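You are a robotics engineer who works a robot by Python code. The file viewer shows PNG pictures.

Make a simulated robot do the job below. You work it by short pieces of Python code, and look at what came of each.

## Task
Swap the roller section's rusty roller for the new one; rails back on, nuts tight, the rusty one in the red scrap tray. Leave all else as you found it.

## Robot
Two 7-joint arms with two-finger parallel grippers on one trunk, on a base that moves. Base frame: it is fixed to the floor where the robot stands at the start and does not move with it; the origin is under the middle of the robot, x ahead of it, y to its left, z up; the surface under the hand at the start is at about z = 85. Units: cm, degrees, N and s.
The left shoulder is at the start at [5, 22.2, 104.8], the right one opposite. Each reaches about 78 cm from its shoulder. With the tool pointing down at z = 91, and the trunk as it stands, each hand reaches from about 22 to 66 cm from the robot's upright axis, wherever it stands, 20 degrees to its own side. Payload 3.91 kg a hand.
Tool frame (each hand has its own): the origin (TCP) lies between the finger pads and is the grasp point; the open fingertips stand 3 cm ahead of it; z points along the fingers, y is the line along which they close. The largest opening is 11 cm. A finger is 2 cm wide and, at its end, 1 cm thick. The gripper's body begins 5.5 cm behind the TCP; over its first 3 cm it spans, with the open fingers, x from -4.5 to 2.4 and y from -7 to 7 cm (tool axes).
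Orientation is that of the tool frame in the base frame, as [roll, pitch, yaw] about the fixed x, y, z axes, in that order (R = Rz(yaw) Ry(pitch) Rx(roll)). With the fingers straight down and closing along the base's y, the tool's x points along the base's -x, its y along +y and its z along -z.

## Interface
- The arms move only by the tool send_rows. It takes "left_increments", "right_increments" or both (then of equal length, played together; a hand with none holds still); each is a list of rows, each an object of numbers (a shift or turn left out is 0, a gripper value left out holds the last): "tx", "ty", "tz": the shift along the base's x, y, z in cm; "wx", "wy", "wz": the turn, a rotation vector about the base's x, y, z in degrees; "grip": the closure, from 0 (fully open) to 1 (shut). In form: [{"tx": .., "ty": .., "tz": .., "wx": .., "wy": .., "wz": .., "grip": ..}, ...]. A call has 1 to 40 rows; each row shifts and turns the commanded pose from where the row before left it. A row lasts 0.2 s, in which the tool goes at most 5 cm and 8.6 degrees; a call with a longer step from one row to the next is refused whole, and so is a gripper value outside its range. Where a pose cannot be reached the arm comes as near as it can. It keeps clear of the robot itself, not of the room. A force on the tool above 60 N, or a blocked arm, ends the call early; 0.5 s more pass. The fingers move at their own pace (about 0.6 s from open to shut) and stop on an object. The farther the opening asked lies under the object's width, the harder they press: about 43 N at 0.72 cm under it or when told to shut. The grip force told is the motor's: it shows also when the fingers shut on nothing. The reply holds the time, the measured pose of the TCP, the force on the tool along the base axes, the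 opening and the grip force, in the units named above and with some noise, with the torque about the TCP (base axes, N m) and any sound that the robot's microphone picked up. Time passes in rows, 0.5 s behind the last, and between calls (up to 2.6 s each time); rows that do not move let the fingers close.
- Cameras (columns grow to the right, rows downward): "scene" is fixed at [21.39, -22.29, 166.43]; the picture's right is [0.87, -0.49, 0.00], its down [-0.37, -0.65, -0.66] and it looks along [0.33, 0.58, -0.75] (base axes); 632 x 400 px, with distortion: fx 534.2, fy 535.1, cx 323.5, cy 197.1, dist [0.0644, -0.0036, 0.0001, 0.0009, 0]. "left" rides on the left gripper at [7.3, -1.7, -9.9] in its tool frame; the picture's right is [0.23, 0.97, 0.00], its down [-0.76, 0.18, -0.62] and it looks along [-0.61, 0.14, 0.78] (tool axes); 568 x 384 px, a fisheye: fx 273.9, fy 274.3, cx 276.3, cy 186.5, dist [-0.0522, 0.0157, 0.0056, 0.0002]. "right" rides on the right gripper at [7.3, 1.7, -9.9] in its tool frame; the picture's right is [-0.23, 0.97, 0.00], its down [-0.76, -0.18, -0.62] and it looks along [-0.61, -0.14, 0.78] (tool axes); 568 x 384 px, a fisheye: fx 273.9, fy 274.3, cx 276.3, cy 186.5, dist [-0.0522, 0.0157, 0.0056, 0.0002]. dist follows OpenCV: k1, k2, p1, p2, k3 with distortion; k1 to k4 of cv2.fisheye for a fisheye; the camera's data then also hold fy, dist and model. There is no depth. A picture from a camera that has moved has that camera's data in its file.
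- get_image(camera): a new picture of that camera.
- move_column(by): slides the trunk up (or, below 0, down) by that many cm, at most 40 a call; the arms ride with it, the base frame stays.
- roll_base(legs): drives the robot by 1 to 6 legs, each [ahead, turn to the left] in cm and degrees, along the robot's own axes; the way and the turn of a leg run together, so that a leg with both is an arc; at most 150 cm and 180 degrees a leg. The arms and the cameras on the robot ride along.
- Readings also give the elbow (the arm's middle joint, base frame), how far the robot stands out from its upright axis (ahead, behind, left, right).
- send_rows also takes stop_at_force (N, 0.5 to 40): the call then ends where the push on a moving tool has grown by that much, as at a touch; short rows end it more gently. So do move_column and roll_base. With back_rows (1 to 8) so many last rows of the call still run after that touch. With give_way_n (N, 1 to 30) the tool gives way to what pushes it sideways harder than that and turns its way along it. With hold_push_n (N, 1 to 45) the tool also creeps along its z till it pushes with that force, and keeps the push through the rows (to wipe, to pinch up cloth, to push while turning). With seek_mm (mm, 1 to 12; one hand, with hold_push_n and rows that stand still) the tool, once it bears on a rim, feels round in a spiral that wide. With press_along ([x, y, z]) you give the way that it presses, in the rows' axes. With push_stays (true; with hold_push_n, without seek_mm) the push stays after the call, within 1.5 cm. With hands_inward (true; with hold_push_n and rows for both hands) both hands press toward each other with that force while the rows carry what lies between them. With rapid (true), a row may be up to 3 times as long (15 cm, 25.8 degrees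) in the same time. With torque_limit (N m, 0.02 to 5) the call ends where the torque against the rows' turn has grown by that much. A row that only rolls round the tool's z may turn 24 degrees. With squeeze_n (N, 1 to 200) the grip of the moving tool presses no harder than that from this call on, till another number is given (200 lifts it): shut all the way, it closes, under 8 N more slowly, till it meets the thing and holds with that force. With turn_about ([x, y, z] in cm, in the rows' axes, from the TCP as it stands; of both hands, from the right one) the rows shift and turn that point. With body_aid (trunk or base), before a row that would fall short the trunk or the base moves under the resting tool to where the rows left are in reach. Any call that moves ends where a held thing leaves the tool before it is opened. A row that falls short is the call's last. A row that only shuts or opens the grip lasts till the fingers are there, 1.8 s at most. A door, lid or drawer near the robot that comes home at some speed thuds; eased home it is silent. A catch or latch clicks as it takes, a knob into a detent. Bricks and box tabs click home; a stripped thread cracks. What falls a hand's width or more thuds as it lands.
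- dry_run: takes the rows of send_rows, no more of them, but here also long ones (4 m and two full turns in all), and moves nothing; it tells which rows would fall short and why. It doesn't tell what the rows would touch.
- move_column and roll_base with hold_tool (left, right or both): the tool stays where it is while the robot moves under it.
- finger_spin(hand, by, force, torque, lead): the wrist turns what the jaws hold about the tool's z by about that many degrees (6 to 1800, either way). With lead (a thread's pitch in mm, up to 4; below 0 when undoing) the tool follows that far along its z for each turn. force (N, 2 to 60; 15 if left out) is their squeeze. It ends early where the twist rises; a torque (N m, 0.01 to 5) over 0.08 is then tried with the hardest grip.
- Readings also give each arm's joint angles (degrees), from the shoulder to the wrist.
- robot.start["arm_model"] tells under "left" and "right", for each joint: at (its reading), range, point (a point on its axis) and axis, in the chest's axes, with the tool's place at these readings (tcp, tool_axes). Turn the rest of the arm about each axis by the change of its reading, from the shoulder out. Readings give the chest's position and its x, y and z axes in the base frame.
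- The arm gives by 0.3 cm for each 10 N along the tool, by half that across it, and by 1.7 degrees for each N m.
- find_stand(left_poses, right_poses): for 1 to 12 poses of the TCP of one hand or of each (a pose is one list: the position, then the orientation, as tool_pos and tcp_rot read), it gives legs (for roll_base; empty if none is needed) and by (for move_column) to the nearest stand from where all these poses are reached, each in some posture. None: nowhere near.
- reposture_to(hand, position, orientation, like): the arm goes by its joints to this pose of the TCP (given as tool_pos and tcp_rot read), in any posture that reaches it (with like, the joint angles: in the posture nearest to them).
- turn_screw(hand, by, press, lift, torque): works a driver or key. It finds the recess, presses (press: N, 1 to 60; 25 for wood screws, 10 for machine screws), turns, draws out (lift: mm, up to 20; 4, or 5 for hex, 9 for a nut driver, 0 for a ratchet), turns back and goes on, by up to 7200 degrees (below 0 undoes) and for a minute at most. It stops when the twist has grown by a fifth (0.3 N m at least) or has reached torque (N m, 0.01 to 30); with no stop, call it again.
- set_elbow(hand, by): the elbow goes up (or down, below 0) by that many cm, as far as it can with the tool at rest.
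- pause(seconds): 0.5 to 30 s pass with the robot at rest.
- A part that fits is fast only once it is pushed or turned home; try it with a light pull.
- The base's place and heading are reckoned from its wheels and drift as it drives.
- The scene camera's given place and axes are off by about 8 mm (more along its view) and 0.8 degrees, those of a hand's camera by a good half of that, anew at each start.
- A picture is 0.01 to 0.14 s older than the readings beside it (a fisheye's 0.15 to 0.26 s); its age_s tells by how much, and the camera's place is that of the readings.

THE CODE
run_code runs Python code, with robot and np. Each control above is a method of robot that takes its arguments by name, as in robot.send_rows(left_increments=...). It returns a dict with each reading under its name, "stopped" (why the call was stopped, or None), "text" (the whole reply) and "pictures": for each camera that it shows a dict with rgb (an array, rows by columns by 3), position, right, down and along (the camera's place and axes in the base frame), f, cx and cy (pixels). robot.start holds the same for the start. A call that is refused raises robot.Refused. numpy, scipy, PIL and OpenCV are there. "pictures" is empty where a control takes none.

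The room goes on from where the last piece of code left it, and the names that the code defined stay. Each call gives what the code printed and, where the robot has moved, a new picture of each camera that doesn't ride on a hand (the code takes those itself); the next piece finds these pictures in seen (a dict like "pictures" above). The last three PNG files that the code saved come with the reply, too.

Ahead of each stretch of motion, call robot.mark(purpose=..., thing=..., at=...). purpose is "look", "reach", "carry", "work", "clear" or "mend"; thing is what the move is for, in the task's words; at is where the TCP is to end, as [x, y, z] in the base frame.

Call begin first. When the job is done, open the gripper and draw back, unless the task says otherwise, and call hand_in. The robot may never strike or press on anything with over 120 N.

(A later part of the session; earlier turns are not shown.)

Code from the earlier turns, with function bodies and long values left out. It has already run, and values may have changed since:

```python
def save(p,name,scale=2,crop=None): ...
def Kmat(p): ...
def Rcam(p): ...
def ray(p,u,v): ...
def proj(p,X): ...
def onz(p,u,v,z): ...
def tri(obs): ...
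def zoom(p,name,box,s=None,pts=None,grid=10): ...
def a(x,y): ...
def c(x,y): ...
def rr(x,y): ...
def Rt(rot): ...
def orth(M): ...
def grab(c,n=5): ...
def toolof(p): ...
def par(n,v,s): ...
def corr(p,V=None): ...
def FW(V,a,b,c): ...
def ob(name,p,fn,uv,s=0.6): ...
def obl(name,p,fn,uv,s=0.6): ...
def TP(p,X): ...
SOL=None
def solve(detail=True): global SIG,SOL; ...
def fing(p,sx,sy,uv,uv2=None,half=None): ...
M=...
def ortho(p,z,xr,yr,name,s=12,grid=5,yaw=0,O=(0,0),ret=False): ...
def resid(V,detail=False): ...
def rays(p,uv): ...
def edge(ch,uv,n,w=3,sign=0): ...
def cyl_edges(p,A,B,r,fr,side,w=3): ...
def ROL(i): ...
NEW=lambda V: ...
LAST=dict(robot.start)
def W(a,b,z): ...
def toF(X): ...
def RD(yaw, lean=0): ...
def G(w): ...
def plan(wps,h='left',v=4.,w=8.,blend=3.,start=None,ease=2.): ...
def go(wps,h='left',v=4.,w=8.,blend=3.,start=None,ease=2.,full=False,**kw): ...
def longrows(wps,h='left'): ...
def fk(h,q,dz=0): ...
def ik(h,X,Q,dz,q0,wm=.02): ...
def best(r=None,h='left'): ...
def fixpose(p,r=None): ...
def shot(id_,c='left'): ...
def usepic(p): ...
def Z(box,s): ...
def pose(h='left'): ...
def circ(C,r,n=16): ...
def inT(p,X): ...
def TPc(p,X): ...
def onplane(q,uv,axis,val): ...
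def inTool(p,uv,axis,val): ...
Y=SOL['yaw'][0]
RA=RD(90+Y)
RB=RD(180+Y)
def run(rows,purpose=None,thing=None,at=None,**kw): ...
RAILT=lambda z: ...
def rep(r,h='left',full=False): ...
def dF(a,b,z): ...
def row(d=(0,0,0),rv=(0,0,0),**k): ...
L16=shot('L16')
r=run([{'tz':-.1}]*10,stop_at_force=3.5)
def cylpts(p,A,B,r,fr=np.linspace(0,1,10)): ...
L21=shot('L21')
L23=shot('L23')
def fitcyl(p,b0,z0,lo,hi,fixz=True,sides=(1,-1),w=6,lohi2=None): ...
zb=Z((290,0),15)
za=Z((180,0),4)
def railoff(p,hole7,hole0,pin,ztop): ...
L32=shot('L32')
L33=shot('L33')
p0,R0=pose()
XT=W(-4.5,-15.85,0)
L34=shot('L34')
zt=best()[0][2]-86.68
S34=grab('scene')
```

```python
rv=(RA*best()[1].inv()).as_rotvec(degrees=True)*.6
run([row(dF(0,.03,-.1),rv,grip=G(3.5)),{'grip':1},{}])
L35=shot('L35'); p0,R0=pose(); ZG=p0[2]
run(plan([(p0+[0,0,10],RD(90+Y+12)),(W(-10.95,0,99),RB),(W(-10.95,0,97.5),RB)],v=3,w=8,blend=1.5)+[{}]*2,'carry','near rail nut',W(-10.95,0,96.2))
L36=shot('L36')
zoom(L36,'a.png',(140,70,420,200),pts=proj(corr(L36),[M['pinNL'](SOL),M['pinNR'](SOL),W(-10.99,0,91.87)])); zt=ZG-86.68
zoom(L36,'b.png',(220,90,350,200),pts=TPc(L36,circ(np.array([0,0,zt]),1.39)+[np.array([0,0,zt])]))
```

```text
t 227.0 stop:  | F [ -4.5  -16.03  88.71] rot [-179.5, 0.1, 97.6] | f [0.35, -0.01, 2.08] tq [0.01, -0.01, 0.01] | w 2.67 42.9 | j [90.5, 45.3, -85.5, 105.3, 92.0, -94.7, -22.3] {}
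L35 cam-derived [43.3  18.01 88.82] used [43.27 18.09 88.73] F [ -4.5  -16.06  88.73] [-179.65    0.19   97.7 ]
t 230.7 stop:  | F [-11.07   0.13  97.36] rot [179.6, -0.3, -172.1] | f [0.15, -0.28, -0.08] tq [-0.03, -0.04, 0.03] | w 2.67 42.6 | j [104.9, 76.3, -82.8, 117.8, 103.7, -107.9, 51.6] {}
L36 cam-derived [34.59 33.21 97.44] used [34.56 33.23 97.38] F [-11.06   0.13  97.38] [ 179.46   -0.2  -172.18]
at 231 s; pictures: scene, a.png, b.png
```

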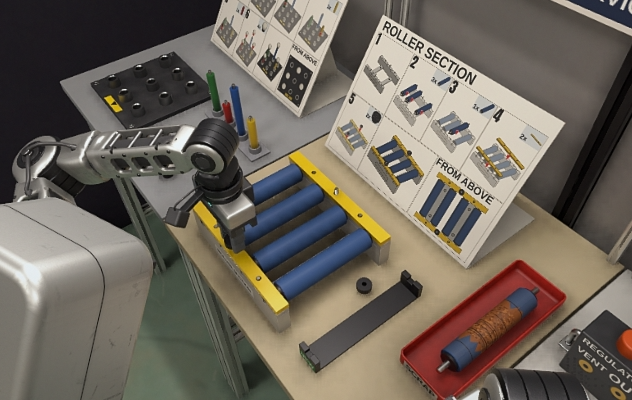

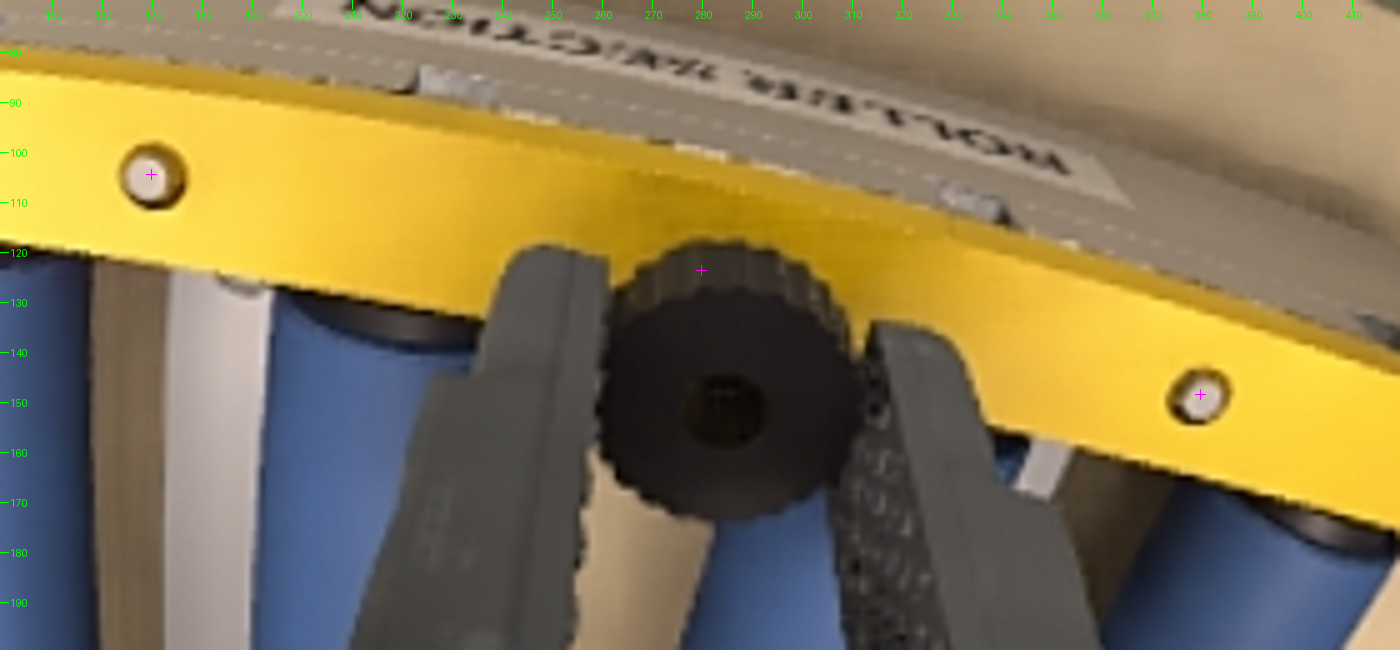

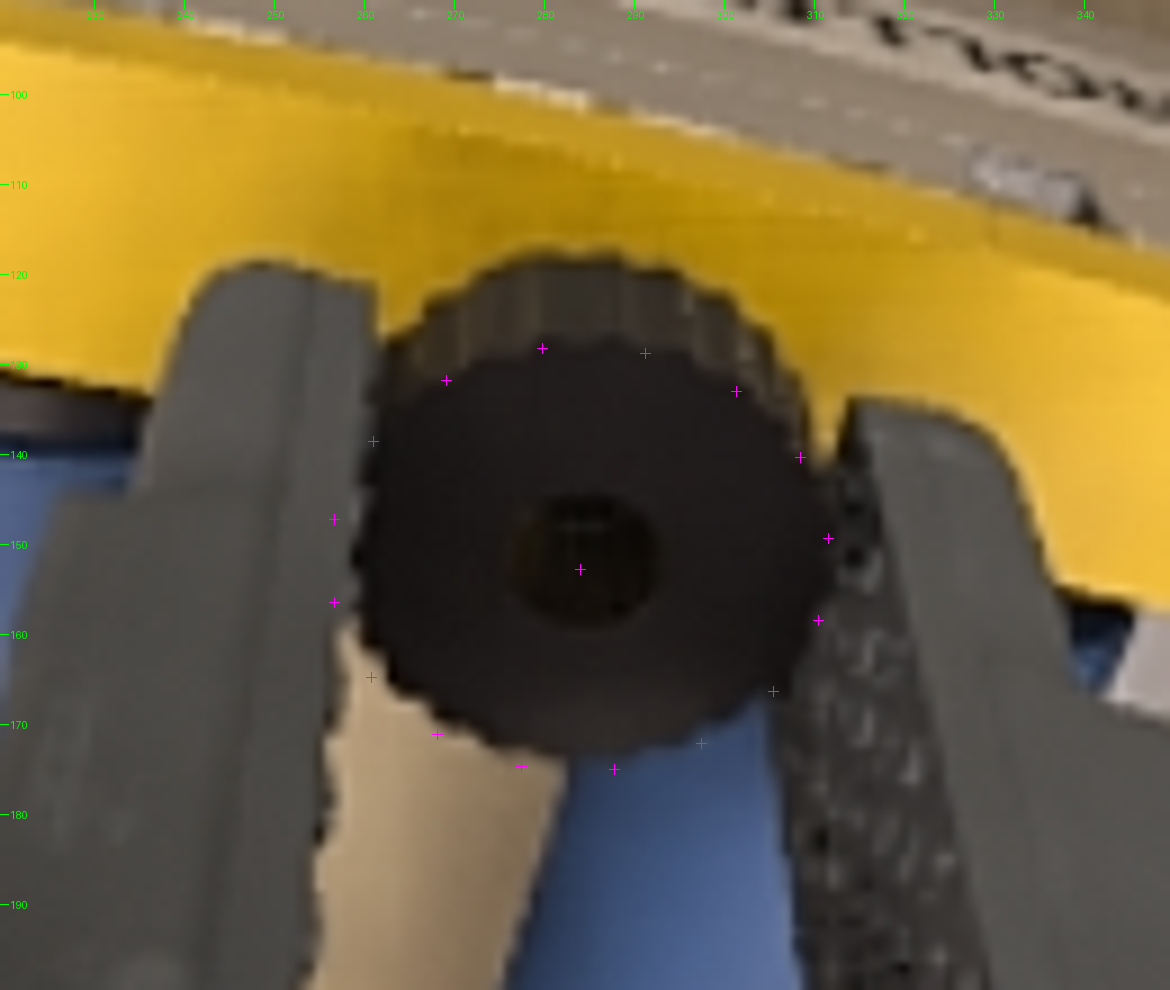

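```python
def nutoff(p,pinA,pinB,nut,zt):
    q=corr(p); A=toF(onz(q,*pinA,91.95)); B=toF(onz(q,*pinB,91.95)); nt=inTool(p,nut,2,zt); nb=toF(TP(p,nt+[0,0,1.7]))
    print('pins',A,B,'mid',(A+B)/2,'nut in tool',nt,'nut bottom',nb,'need',((A+B)/2-nb)[:2]); return ((A+B)/2-nb)[:2]
z5=Z((140,70),5); z9=Z((220,90),9)
nd=nutoff(L36,z5(149,178),z5(1203,399),z9(584,560),2.05)
rv=(RB*best()[1].inv()).as_rotvec(degrees=True); print(rv, toF(SOL['O']+np.cross(np.radians(rv),[0,0,-3.75])))
```

```text
pins [-10.97  -6.97  91.95] [-10.96   7.    91.95] mid [-10.97   0.01  91.95] nut in tool [0.05 0.01 2.05] nut bottom [-11.13   0.17  93.63] need [ 0.16 -0.16]
[-0.37 -0.39 -0.02] [ 0.02 -0.03 91.87]
at 231 s; pictures: none, as the robot has not moved
```

```python
def pinuv(p,X,R=9):
    uv=proj(corr(p),X)[0]; im=p['rgb'].astype(float); yy,xx=np.mgrid[:im.shape[0],:im.shape[1]]
    m=(np.hypot(xx-uv[0],yy-uv[1])<R); b=im[...,2]; lo=np.median(b[m]); hi=np.percentile(b[m],95); w=np.clip((b-(lo+hi)/2)/(hi-lo)*4+.5,0,1)*m
    return np.array([(w*xx).sum(),(w*yy).sum()])/w.sum()
print(pinuv(L36,M['pinNR'](SOL)),z5(149,178),pinuv(L36,M['pinNL'](SOL)),z5(1203,399))
run([row(dF(.11,-.10,-.2),rv*.7),{},{}])
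L37=shot('L37')
nd=nutoff(L37,pinuv(L37,M['pinNR'](SOL)),pinuv(L37,M['pinNL'](SOL)),z9(584,560),2.05)
if np.abs(nd).max()<.12:
    run([row(dF(nd[0]*.6,nd[1]*.6,-.12))]+[{'tz':-.12}]*12,stop_at_force=5)
L38=shot('L38'); zoom(L38,'a.png',(140,70,420,200))
nutoff(L38,pinuv(L38,M['pinNR'](SOL)),pinuv(L38,M['pinNL'](SOL)),z9(584,560),2.05);
```

```text
[168.98 105.34] (169.3, 105.1) [380.08 149.43] (380.1, 149.3)
t 231.5 stop:  | F [-10.94   0.05  97.29] rot [179.8, 0.1, -172.2] | f [0.01, 0.05, -0.24] tq [0.01, 0.01, -0.01] | w 2.67 43.4 | j [104.7, 76.4, -82.8, 118.0, 103.4, -107.2, 51.6] {}
L37 cam-derived [34.75 33.22 97.31] used [34.7  33.19 97.3 ] F [-10.93   0.06  97.3 ] [ 179.84    0.14 -172.21]
pins [-10.83  -6.91  91.95] [-10.83   7.21  91.95] mid [-10.83   0.15  91.95] nut in tool [0.05 0.01 2.05] nut bottom [-10.97   0.08  93.55] need [0.14 0.07]
L38 cam-derived [34.75 33.22 97.31] used [34.7  33.19 97.3 ] F [-10.93   0.06  97.3 ] [ 179.84    0.14 -172.21]
pins [-10.83  -6.91  91.95] [-10.83   7.21  91.95] mid [-10.83   0.15  91.95] nut in tool [0.05 0.01 2.05] nut bottom [-10.97   0.08  93.55] need [0.14 0.07]
at 232 s; pictures: scene, a.png
```

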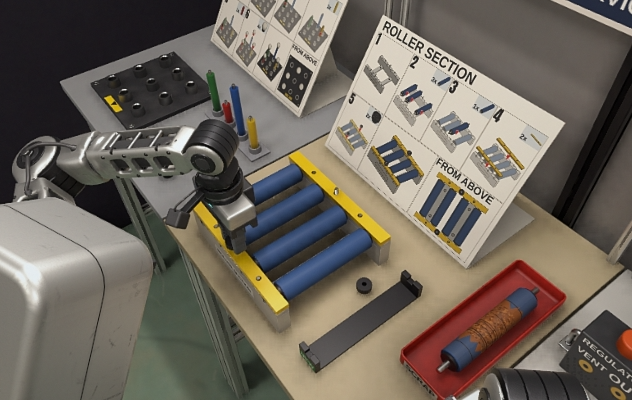

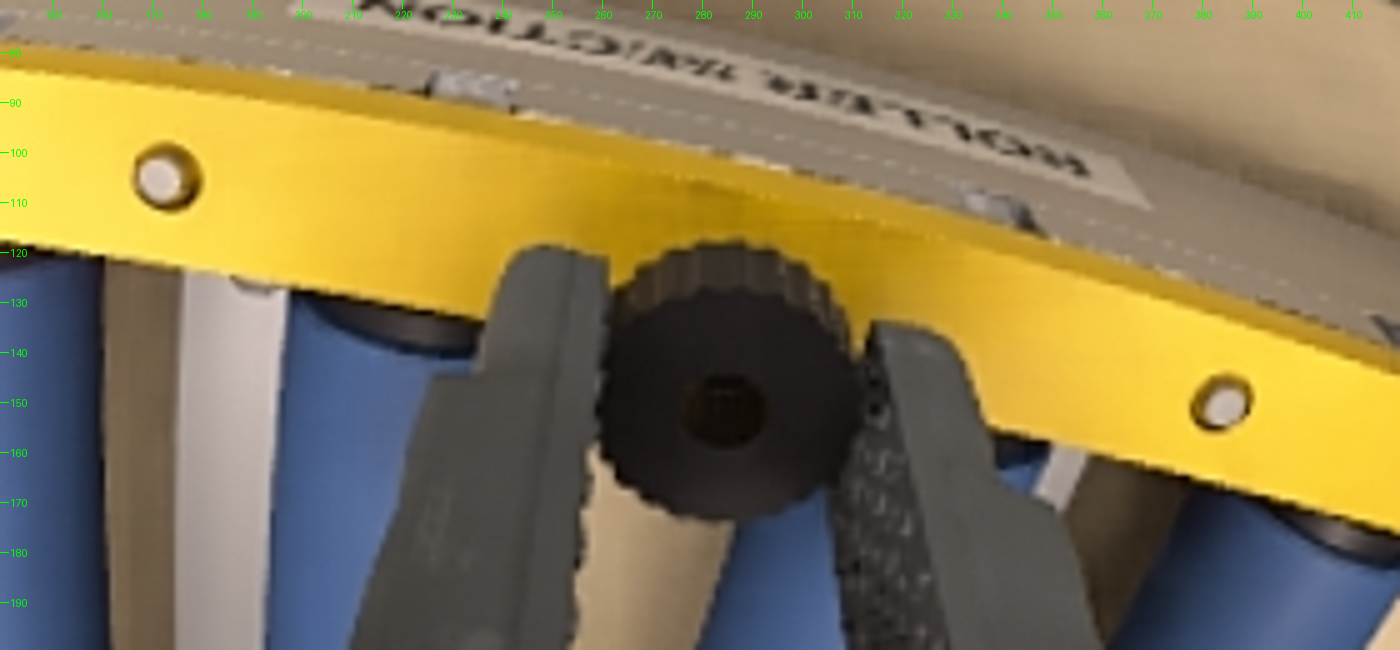

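```python
def nutoff(p,side,nut,zt):
    q=corr(p); A=toF(onz(q,*pinuv(p,M['pin'+side+'R'](SOL)),91.95)); B=toF(onz(q,*pinuv(p,M['pin'+side+'L'](SOL)),91.95)); C=toF(q['position'])
    k=13.97/np.linalg.norm(A-B); mid=C+((A+B)/2-C)*k
    nt=inTool(p,nut,2,zt); nb=toF(TP(p,nt+[0,0,1.7]))
    print('k %.3f'%k,'mid',mid,'nut in tool',nt,'nut bottom',nb,'need',mid-nb); return (mid-nb)[:2]
nd=nutoff(L38,'N',z9(584,560),2.05)
run([row(dF(nd[0]*.6,nd[1]*.6,-.12))]+[{'tz':-.12}]*12,stop_at_force=5)
L38=shot('L38'); zoom(L38,'a.png',(140,70,420,200)); nutoff(L38,'N',z9(584,560),2.05);
```

```text
k 0.990 mid [-10.9    0.13  92.11] nut in tool [0.05 0.01 2.05] nut bottom [-10.97   0.08  93.55] need [ 0.07  0.05 -1.44]
t 234.5 stop: stopped in row 12 (left hand): the force on the tool changed by as much as was asked; the  | F [-10.87  -0.01  96.2 ] rot [179.9, 0.1, -172.2] | f [0.0, -0.7, -0.3] tq [-0.09, 0.06, 0.0] | w 2.64 43.1 | j [103.2, 76.9, -83.3, 118.6, 102.2, -105.6, 51.3] {}
L38 cam-derived [34.79 33.17 96.25] used [34.78 33.13 96.21] F [-10.86   0.    96.21] [ 179.96    0.17 -172.17]
k 0.988 mid [-10.94   0.    92.11] nut in tool [0.05 0.01 2.05] nut bottom [-10.9    0.01  92.46] need [-0.04 -0.01 -0.35]
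at 234 s; pictures: scene, a.png
```

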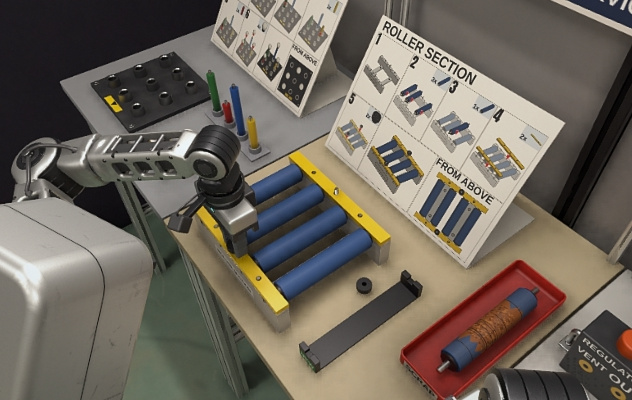

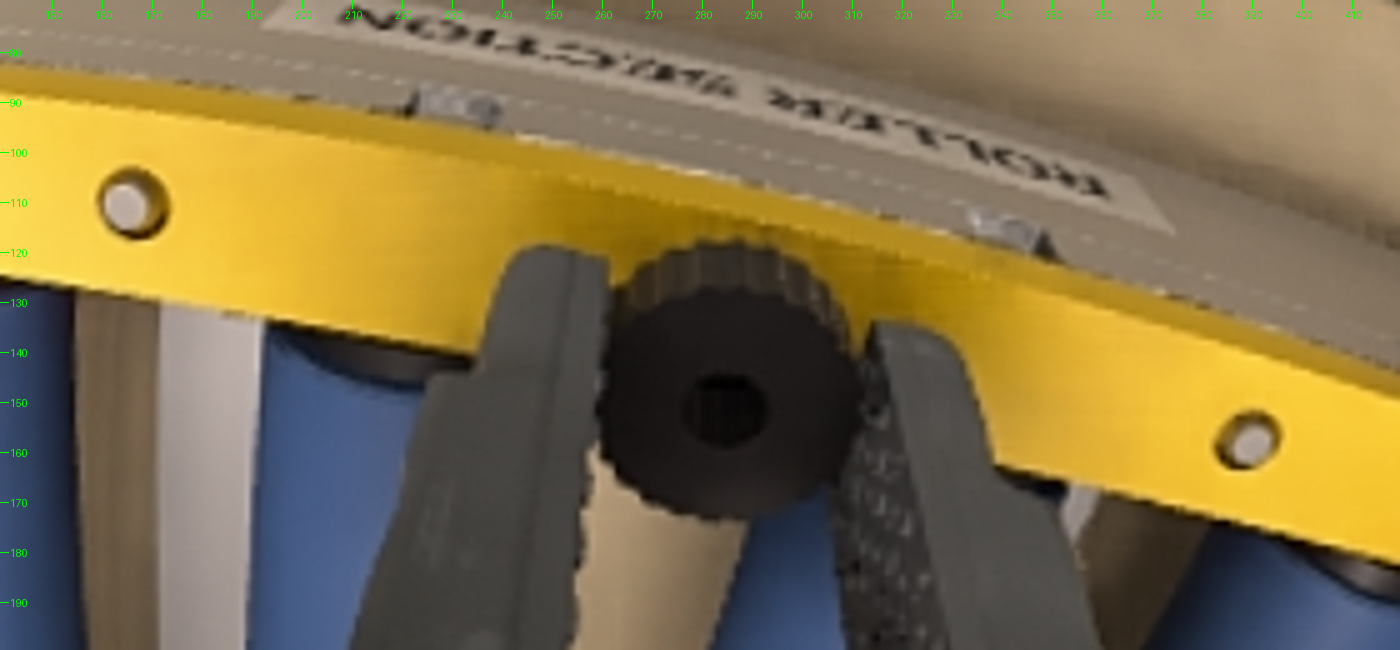

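```python
run([{'wz':-22.5}]*9+[{}]*2,'work','near rail nut',W(-10.95,0,95.6),hold_push_n=4)
print(LAST['text'][-300:])
L39=shot('L39'); zoom(L39,'a.png',(140,60,420,220),pts=TPc(L39,circ(np.array([0,0,2.05]),1.39)+[np.array([0,0,2.05])]))
```

```text
t 237.1 stop:  | F [-11.08   0.12  96.09] rot [180.0, 0.6, -14.7] | f [-5.53, -2.38, 3.31] tq [0.06, 0.23, 0.05] | w 2.64 42.8 | j [90.1, 76.1, -68.9, 118.4, 100.9, -109.0, -150.6] {}
nts allow a turn about the tool's z of: [20.0, -320.0]
trunk travel left (down, up): [-29.0, 19.2]
robot x, y, heading: [-0.03, -0.34, 0.3]
stands out: [44.8, 29.3, 57.2, 46.1]
chest position: [-0.15, -0.01, 104.84]
chest axes: [[1.0, 0.0001, 0.0011], [-0.0001, 1.0, 0.0006], [-0.0011, -0.0006, 1.0]]
L39 cam-derived [34.72 33.08 96.05] used [34.58 33.2  96.08] F [-11.05   0.09  96.08] [179.83   0.65 -14.62]
at 237 s; pictures: scene, a.png
```

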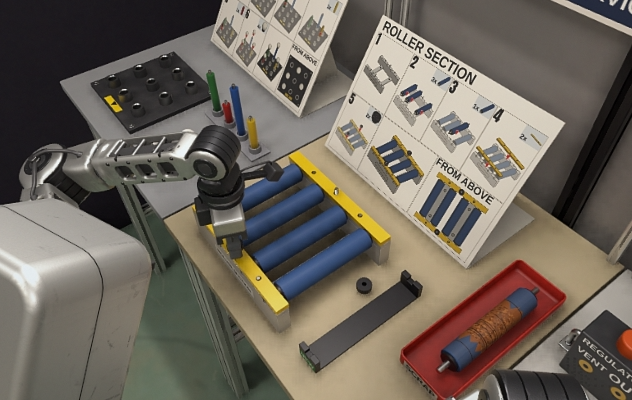

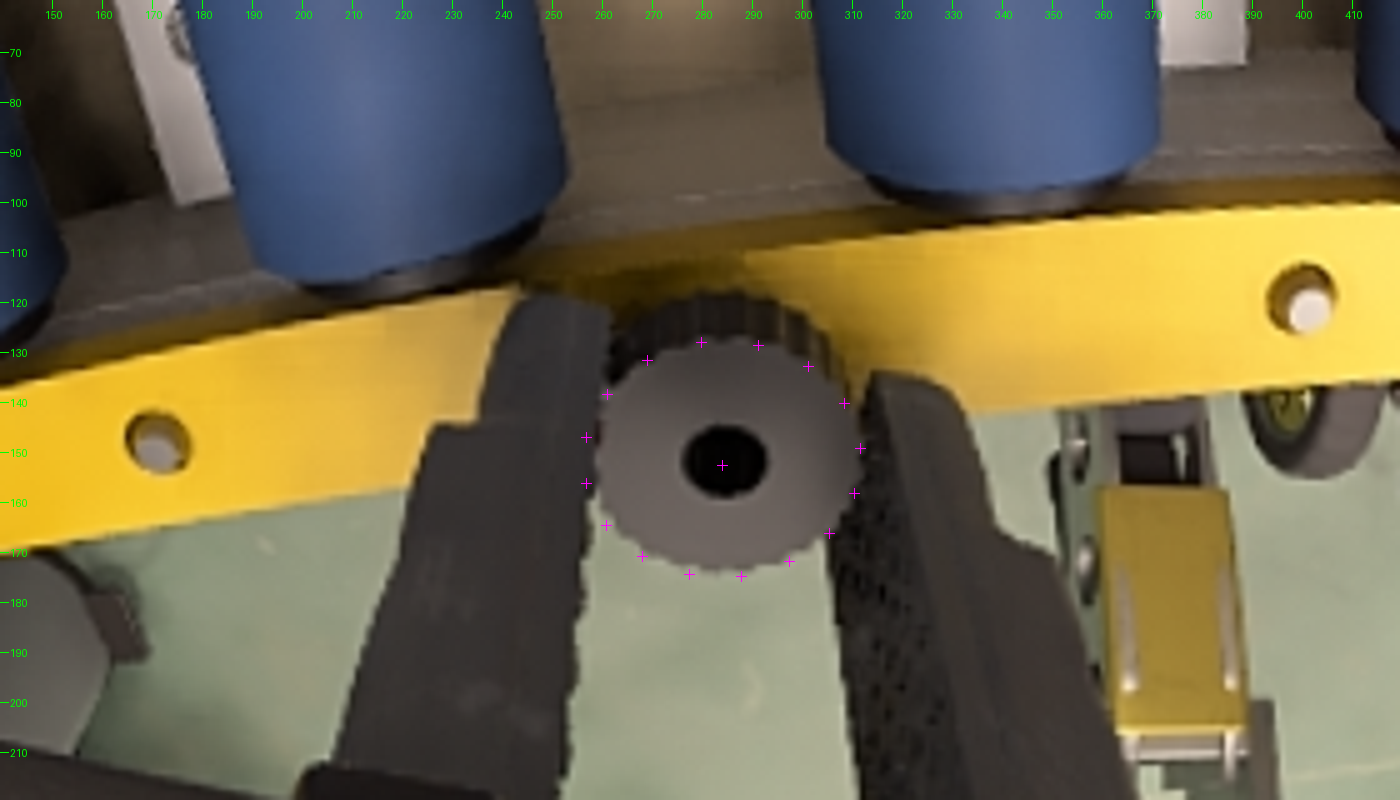

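```python
run([{'grip':G(3.6)},{'tx':-.06,'ty':-.02,'tz':.05,'wz':-8}]+[{'wz':-24}]*8)
r=robot.finger_spin(hand='left',by=1800,force=20,lead=1.25,torque=0.6)
rep(r,full=True)
L40=shot('L40'); zt=best()[0][2]-93.58
zoom(L40,'a.png',(140,0,420,240),pts=TPc(L40,circ(np.array([0,0,zt]),1.39)+[np.array([0,0,zt])]))
```

```text
Traceback (most recent call last):
  File "code60", line 2, in <module>
    run([{'grip':G(3.6)},{'tx':-.06,'ty':-.02,'tz':.05,'wz':-8}]+[{'wz':-24}]*8)
    ~~~^^^^^^^^^^^^^^^^^^^^^^^^^^^^^^^^^^^^^^^^^^^^^^^^^^^^^^^^^^^^^^^^^^^^^^^^^
  File "code31", line 5, in run
    if 'fall short' in d: raise Exception(d)
                          ^^^^^^^^^^^^^^^^^^
Exception: left hand would fall short: row 3, 4, 5, 6, 7, 8, 9, 10 (row 3: joint 6, 7 at its end (1 is at the shoulder); short by 0.2 cm and 8.0 degrees; another posture of the arm reaches the last pose; with body_aid the robot looks for a place from which the rows are in reach)
at 237 s; pictures: scene
```

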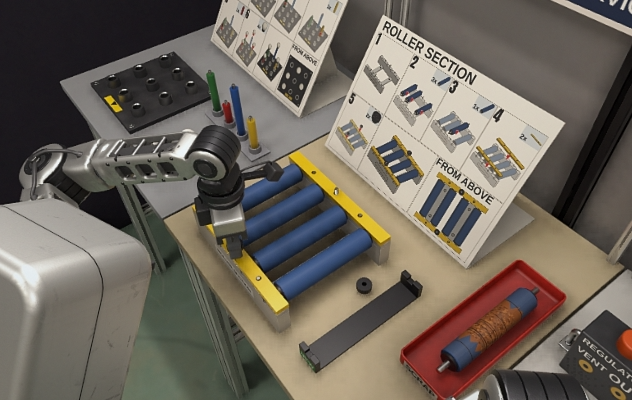

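```python
run([{'grip':G(3.6)},{'tx':-.06,'ty':-.02,'tz':.05,'wz':8}]+[{'wz':23.9}]*8)
r=robot.finger_spin(hand='left',by=1800,force=20,lead=1.25,torque=0.6)
rep(r,full=True)
L40=shot('L40'); zt=best()[0][2]-93.58
zoom(L40,'a.png',(140,0,420,240),pts=TPc(L40,circ(np.array([0,0,zt]),1.39)+[np.array([0,0,zt])]))
```

```text
t 240.6 stop:  | F [-10.91   0.18  95.97] rot [179.9, 0.3, -175.1] | f [0.2, 0.5, -0.5] tq [0.02, -0.02, -0.05] | w 3.54 0.0 | j [90.5, 76.7, -69.9, 119.0, 100.2, -107.8, 48.8] {}
time_s: 300.7
left_tool_pos: [34.72, 33.11, 95.74]
left_tcp_rot: [179.3, -0.1, -29.8]
left_ft_force: [-0.2, 0.5, 0.2]
left_mean force: [0.11, 0.2, 0.03]
left_ft_torque: [-0.03, -0.01, 0.0]
left_grip_width: 4.11
left_grip_force: 0.1
left_joint angles: [65.5, 72.5, -41.5, 118.9, 96.6, -115.1, -164.9]
left_elbow: [15.16, 50.2, 102.01]
right_tool_pos: [40.1, -17.63, 110.49]
right_tcp_rot: [-180.0, 0.0, -180.0]
right_ft_force: [0.1, 0.5, 0.5]
right_mean force: [0.03, 0.04, 0.22]
right_ft_torque: [-0.02, 0.0, 0.01]
right_grip_width: 11.01
right_grip_force: 0.0
right_joint angles: [130.5, 39.4, -97.8, 93.6, -57.3, 105.8, -123.3]
right_elbow: [23.56, -39.53, 120.85]
trunk travel left (down, up): [-29.2, 19.0]
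robot x, y, heading: [-0.03, -0.34, 0.3]
stands out: [44.8, 29.3, 57.2, 46.1]
chest position: [-0.01, 0.09, 105.03]
chest axes: [[1.0, 0.0, 0.0], [0.0, 1.0, 0.0], [0.0, 0.0, 1.0]]
fingers rolled: 955.0
strokes: 11
L40 cam-derived [34.6  33.05 95.71] used [34.68 33.17 95.7 ] F [-10.95   0.05  95.7 ] [179.38   0.01 -29.91]
at 301 s; pictures: scene, a.png
```

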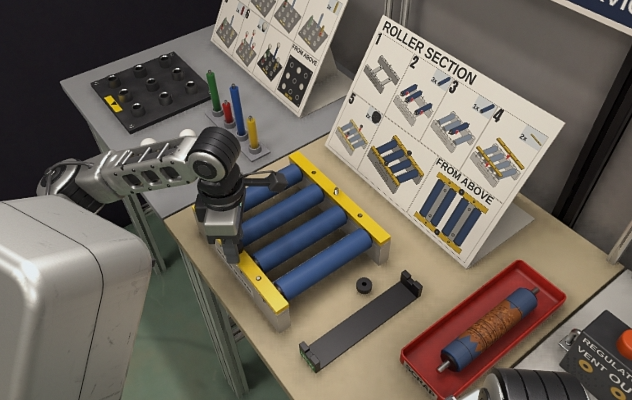

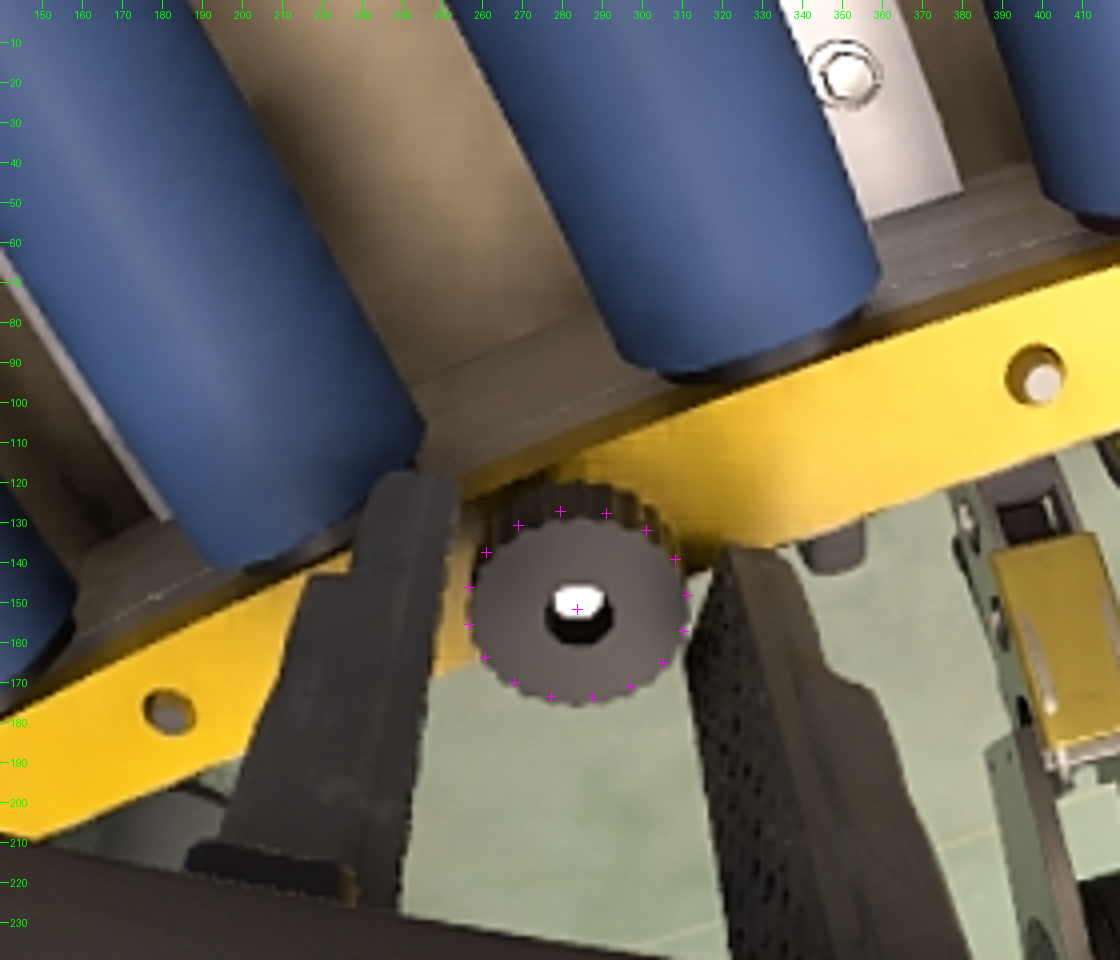

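```python
run([{'wz':23.9}]*8)
r=robot.finger_spin(hand='left',by=720,force=20,lead=1.25,torque=0.6)
rep(r,full=True)
L41=shot('L41'); zt=best()[0][2]-93.58
zoom(L41,'a.png',(140,0,420,240),pts=TPc(L41,circ(np.array([0,0,zt]),1.39)+[np.array([0,0,zt])]))
```

```text
t 302.8 stop:  | F [-10.88   0.08  95.73] rot [179.0, 0.0, 161.6] | f [-0.5, 0.2, 0.9] tq [0.0, 0.02, 0.03] | w 4.11 0.1 | j [71.1, 73.6, -48.1, 119.5, 96.5, -113.8, 26.7] {}
time_s: 348.8
left_tool_pos: [34.63, 33.13, 95.52]
left_tcp_rot: [-180.0, -0.5, 83.4]
left_ft_force: [0.5, -0.8, 0.6]
left_mean force: [0.1, 0.17, 0.14]
left_ft_torque: [0.0, 0.01, 0.0]
left_grip_width: 4.13
left_grip_force: 0.0
left_joint angles: [66.0, 72.3, -42.0, 119.5, 95.8, -115.5, -51.2]
left_elbow: [14.78, 50.13, 102.39]
right_tool_pos: [40.1, -17.64, 110.48]
right_tcp_rot: [-180.0, 0.0, -180.0]
right_ft_force: [0.8, 0.1, -0.6]
right_mean force: [0.34, 0.07, -0.02]
right_ft_torque: [0.0, -0.02, 0.05]
right_grip_width: 11.01
right_grip_force: 0.1
right_joint angles: [130.5, 39.3, -97.8, 93.5, -57.2, 105.9, -123.3]
right_elbow: [23.56, -39.53, 120.85]
trunk travel left (down, up): [-29.2, 19.1]
robot x, y, heading: [-0.03, -0.34, 0.3]
stands out: [44.8, 29.3, 57.2, 46.1]
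chest position: [0.08, -0.03, 105.05]
chest axes: [[1.0, 0.0, 0.0], [0.0, 1.0, 0.0], [0.0, 0.0, 1.0]]
fingers rolled: 418.0
strokes: 9
stopped: the twist at the wrist rose to the torque asked for
L41 cam-derived [34.71 33.16 95.73] used [34.69 33.15 95.63] F [-10.94   0.02  95.63] [179.89  -0.48  83.41]
at 349 s; pictures: scene, a.png
```

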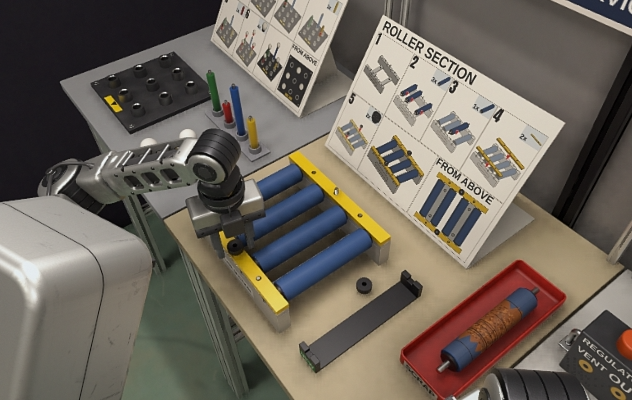

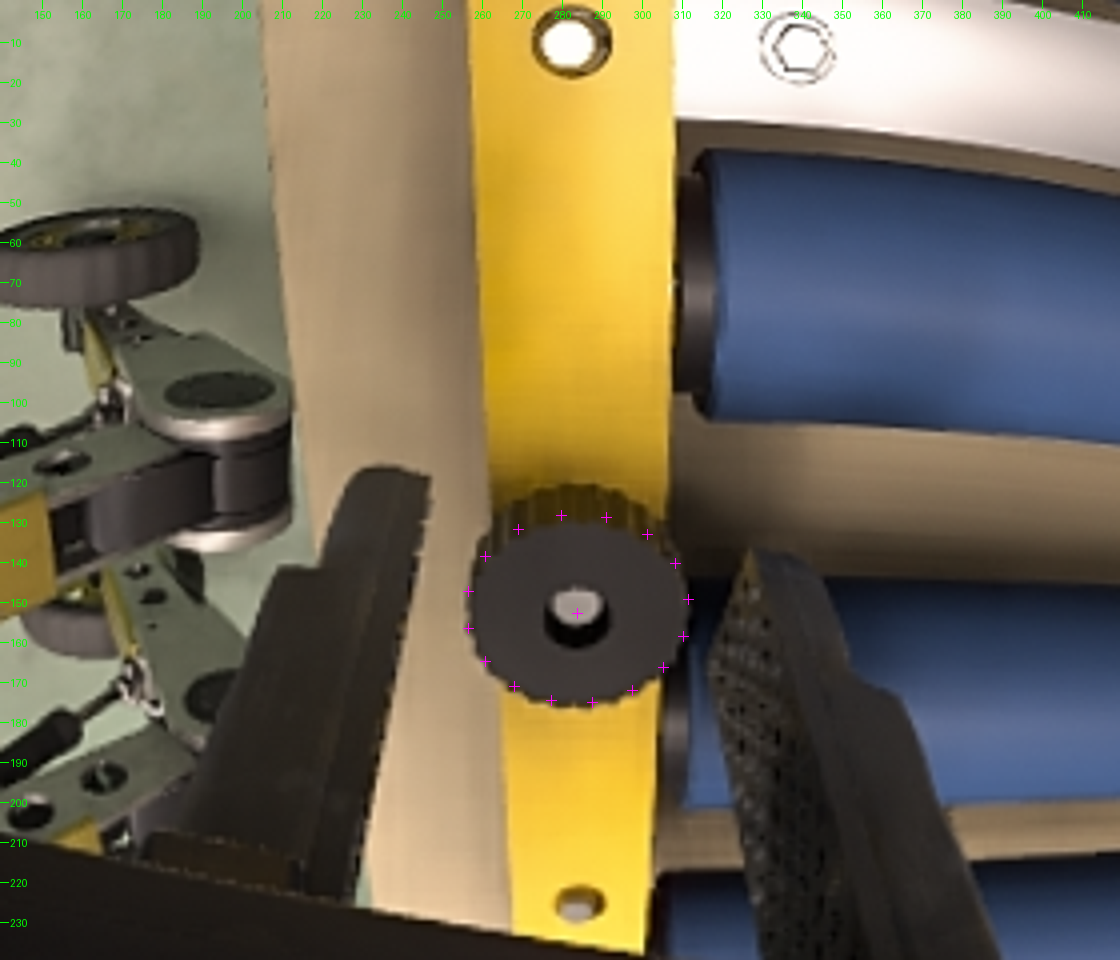

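```python
p0,R0=pose(); XT=W(4.48,-16.05,0)
rows=plan([(p0+[0,0,2.8],R0),(XT+[0,0,98.3],RA),(XT+[0,0,88.75],RA)],v=3.5,blend=1.3)+[{}]*2
run(rows,'reach','far rail nut',XT+[0,0,88.7])
L42=shot('L42'); zt=best()[0][2]-86.68
zoom(L42,'a.png',(220,90,350,200),pts=TPc(L42,circ(np.array([0,0,zt]),1.39)+[np.array([0,0,zt])]))
S42=grab('scene'); zoom(S42,'b.png',(200,215,280,290))
```

```text
t 351.7 stop:  | F [  4.62 -15.86  89.02] rot [179.9, 0.0, 97.5] | f [-0.28, -0.05, -0.15] tq [-0.02, -0.01, 0.01] | w 4.13 0.2 | j [92.7, 36.0, -88.6, 80.1, 91.6, -93.4, -38.2] {}
L42 cam-derived [52.31 19.54 89.09] used [52.28 19.53 89.04] F [  4.63 -15.85  89.04] [179.97   0.06  97.56]
at 352 s; pictures: scene, a.png, b.png
```

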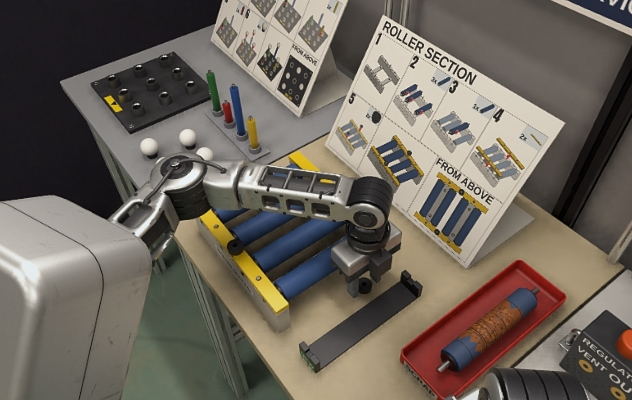

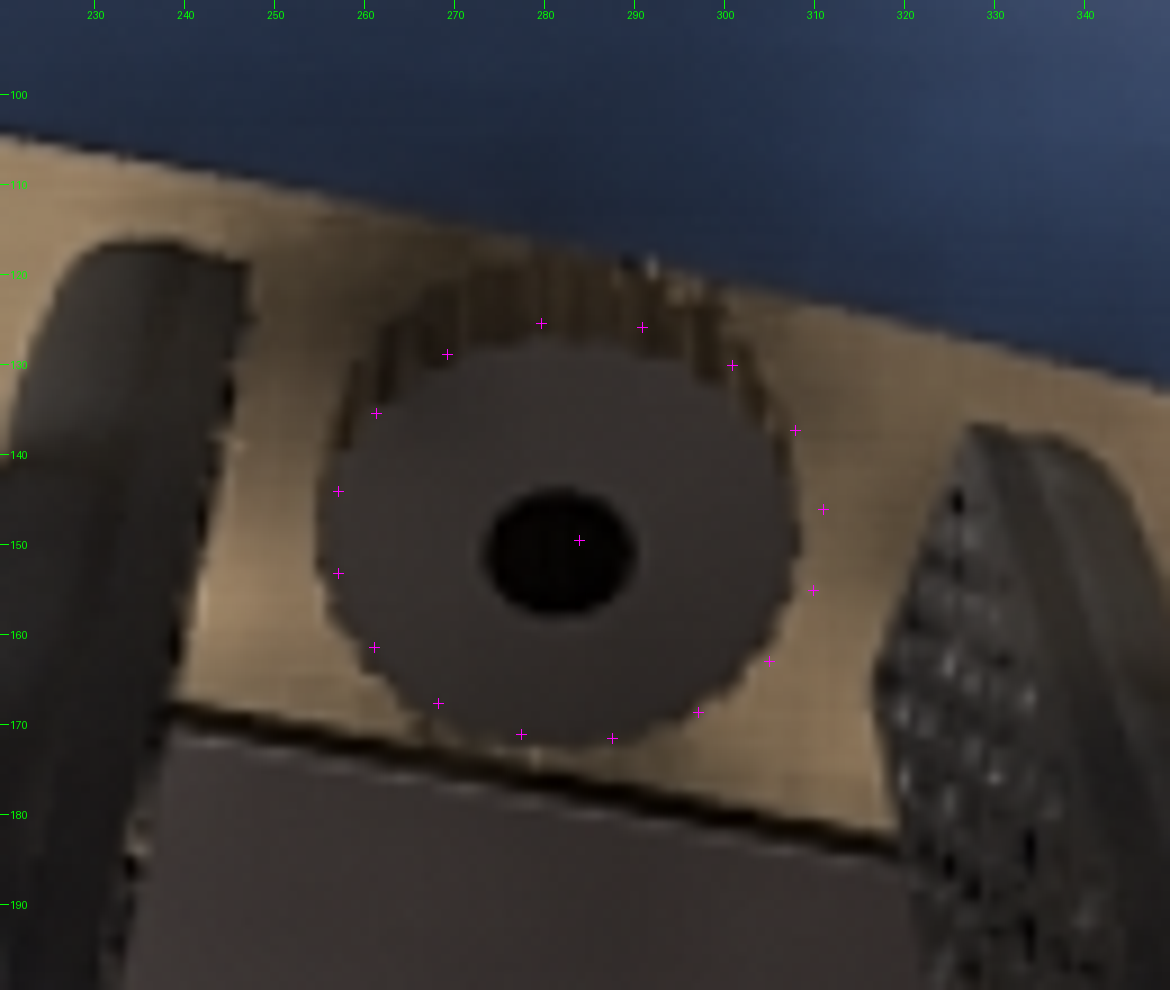

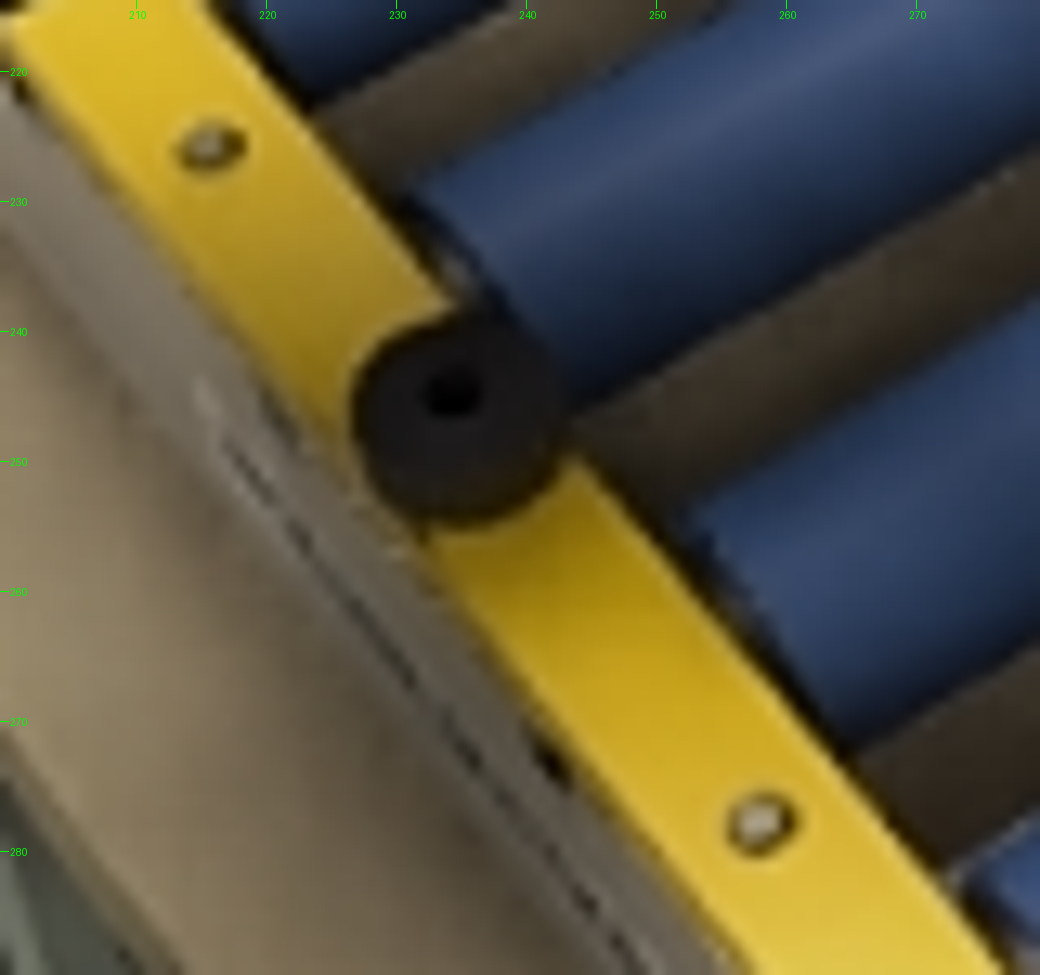

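```python
nt=inTool(L42,z9(559,553),2,zt); print(nt)
run([row(dF(nt[1]*.9,nt[0]*.9,-.3),grip=G(3.6)),{'grip':1},{}])
L43=shot('L43'); p0,R0=pose(); ZG=p0[2]
run(plan([(p0+[0,0,10],RD(90+Y+12)),(W(10.97,.03,99),RB),(W(10.97,.03,97.4),RB)],v=3,w=8,blend=1.5)+[{}]*2,'carry','far rail nut',W(10.97,0,96.2))
L44=shot('L44')
zoom(L44,'a.png',(140,70,420,200),pts=[pinuv(L44,M['pinFL'](SOL)),pinuv(L44,M['pinFR'](SOL))]); zt=ZG-86.68
zoom(L44,'b.png',(220,90,350,200),pts=TPc(L44,circ(np.array([0,0,zt]),1.39)+[np.array([0,0,zt])]))
```

```text
[-0.11 -0.09  2.34]
t 352.6 stop:  | F [  4.52 -15.91  88.85] rot [179.9, -0.1, 97.6] | f [0.68, 1.06, 4.43] tq [0.04, -0.01, 0.0] | w 2.65 43.1 | j [92.5, 35.9, -88.6, 80.4, 91.3, -93.1, -37.9] {}
L43 cam-derived [52.29 19.32 88.87] used [52.2  19.43 88.86] F [  4.54 -15.94  88.86] [179.78   0.09  97.62]
t 356.3 stop:  | F [10.75 -0.26 97.24] rot [179.9, 0.4, -171.9] | f [0.1, 0.83, 4.76] tq [0.04, -0.03, -0.03] | w 2.65 43.0 | j [101.7, 40.9, -88.3, 53.6, 91.4, -102.4, 21.0] {}
L44 cam-derived [56.16 35.81 97.3 ] used [56.21 35.82 97.25] F [10.74 -0.26 97.25] [ 179.92    0.54 -171.85]
at 356 s; pictures: scene, a.png, b.png
```

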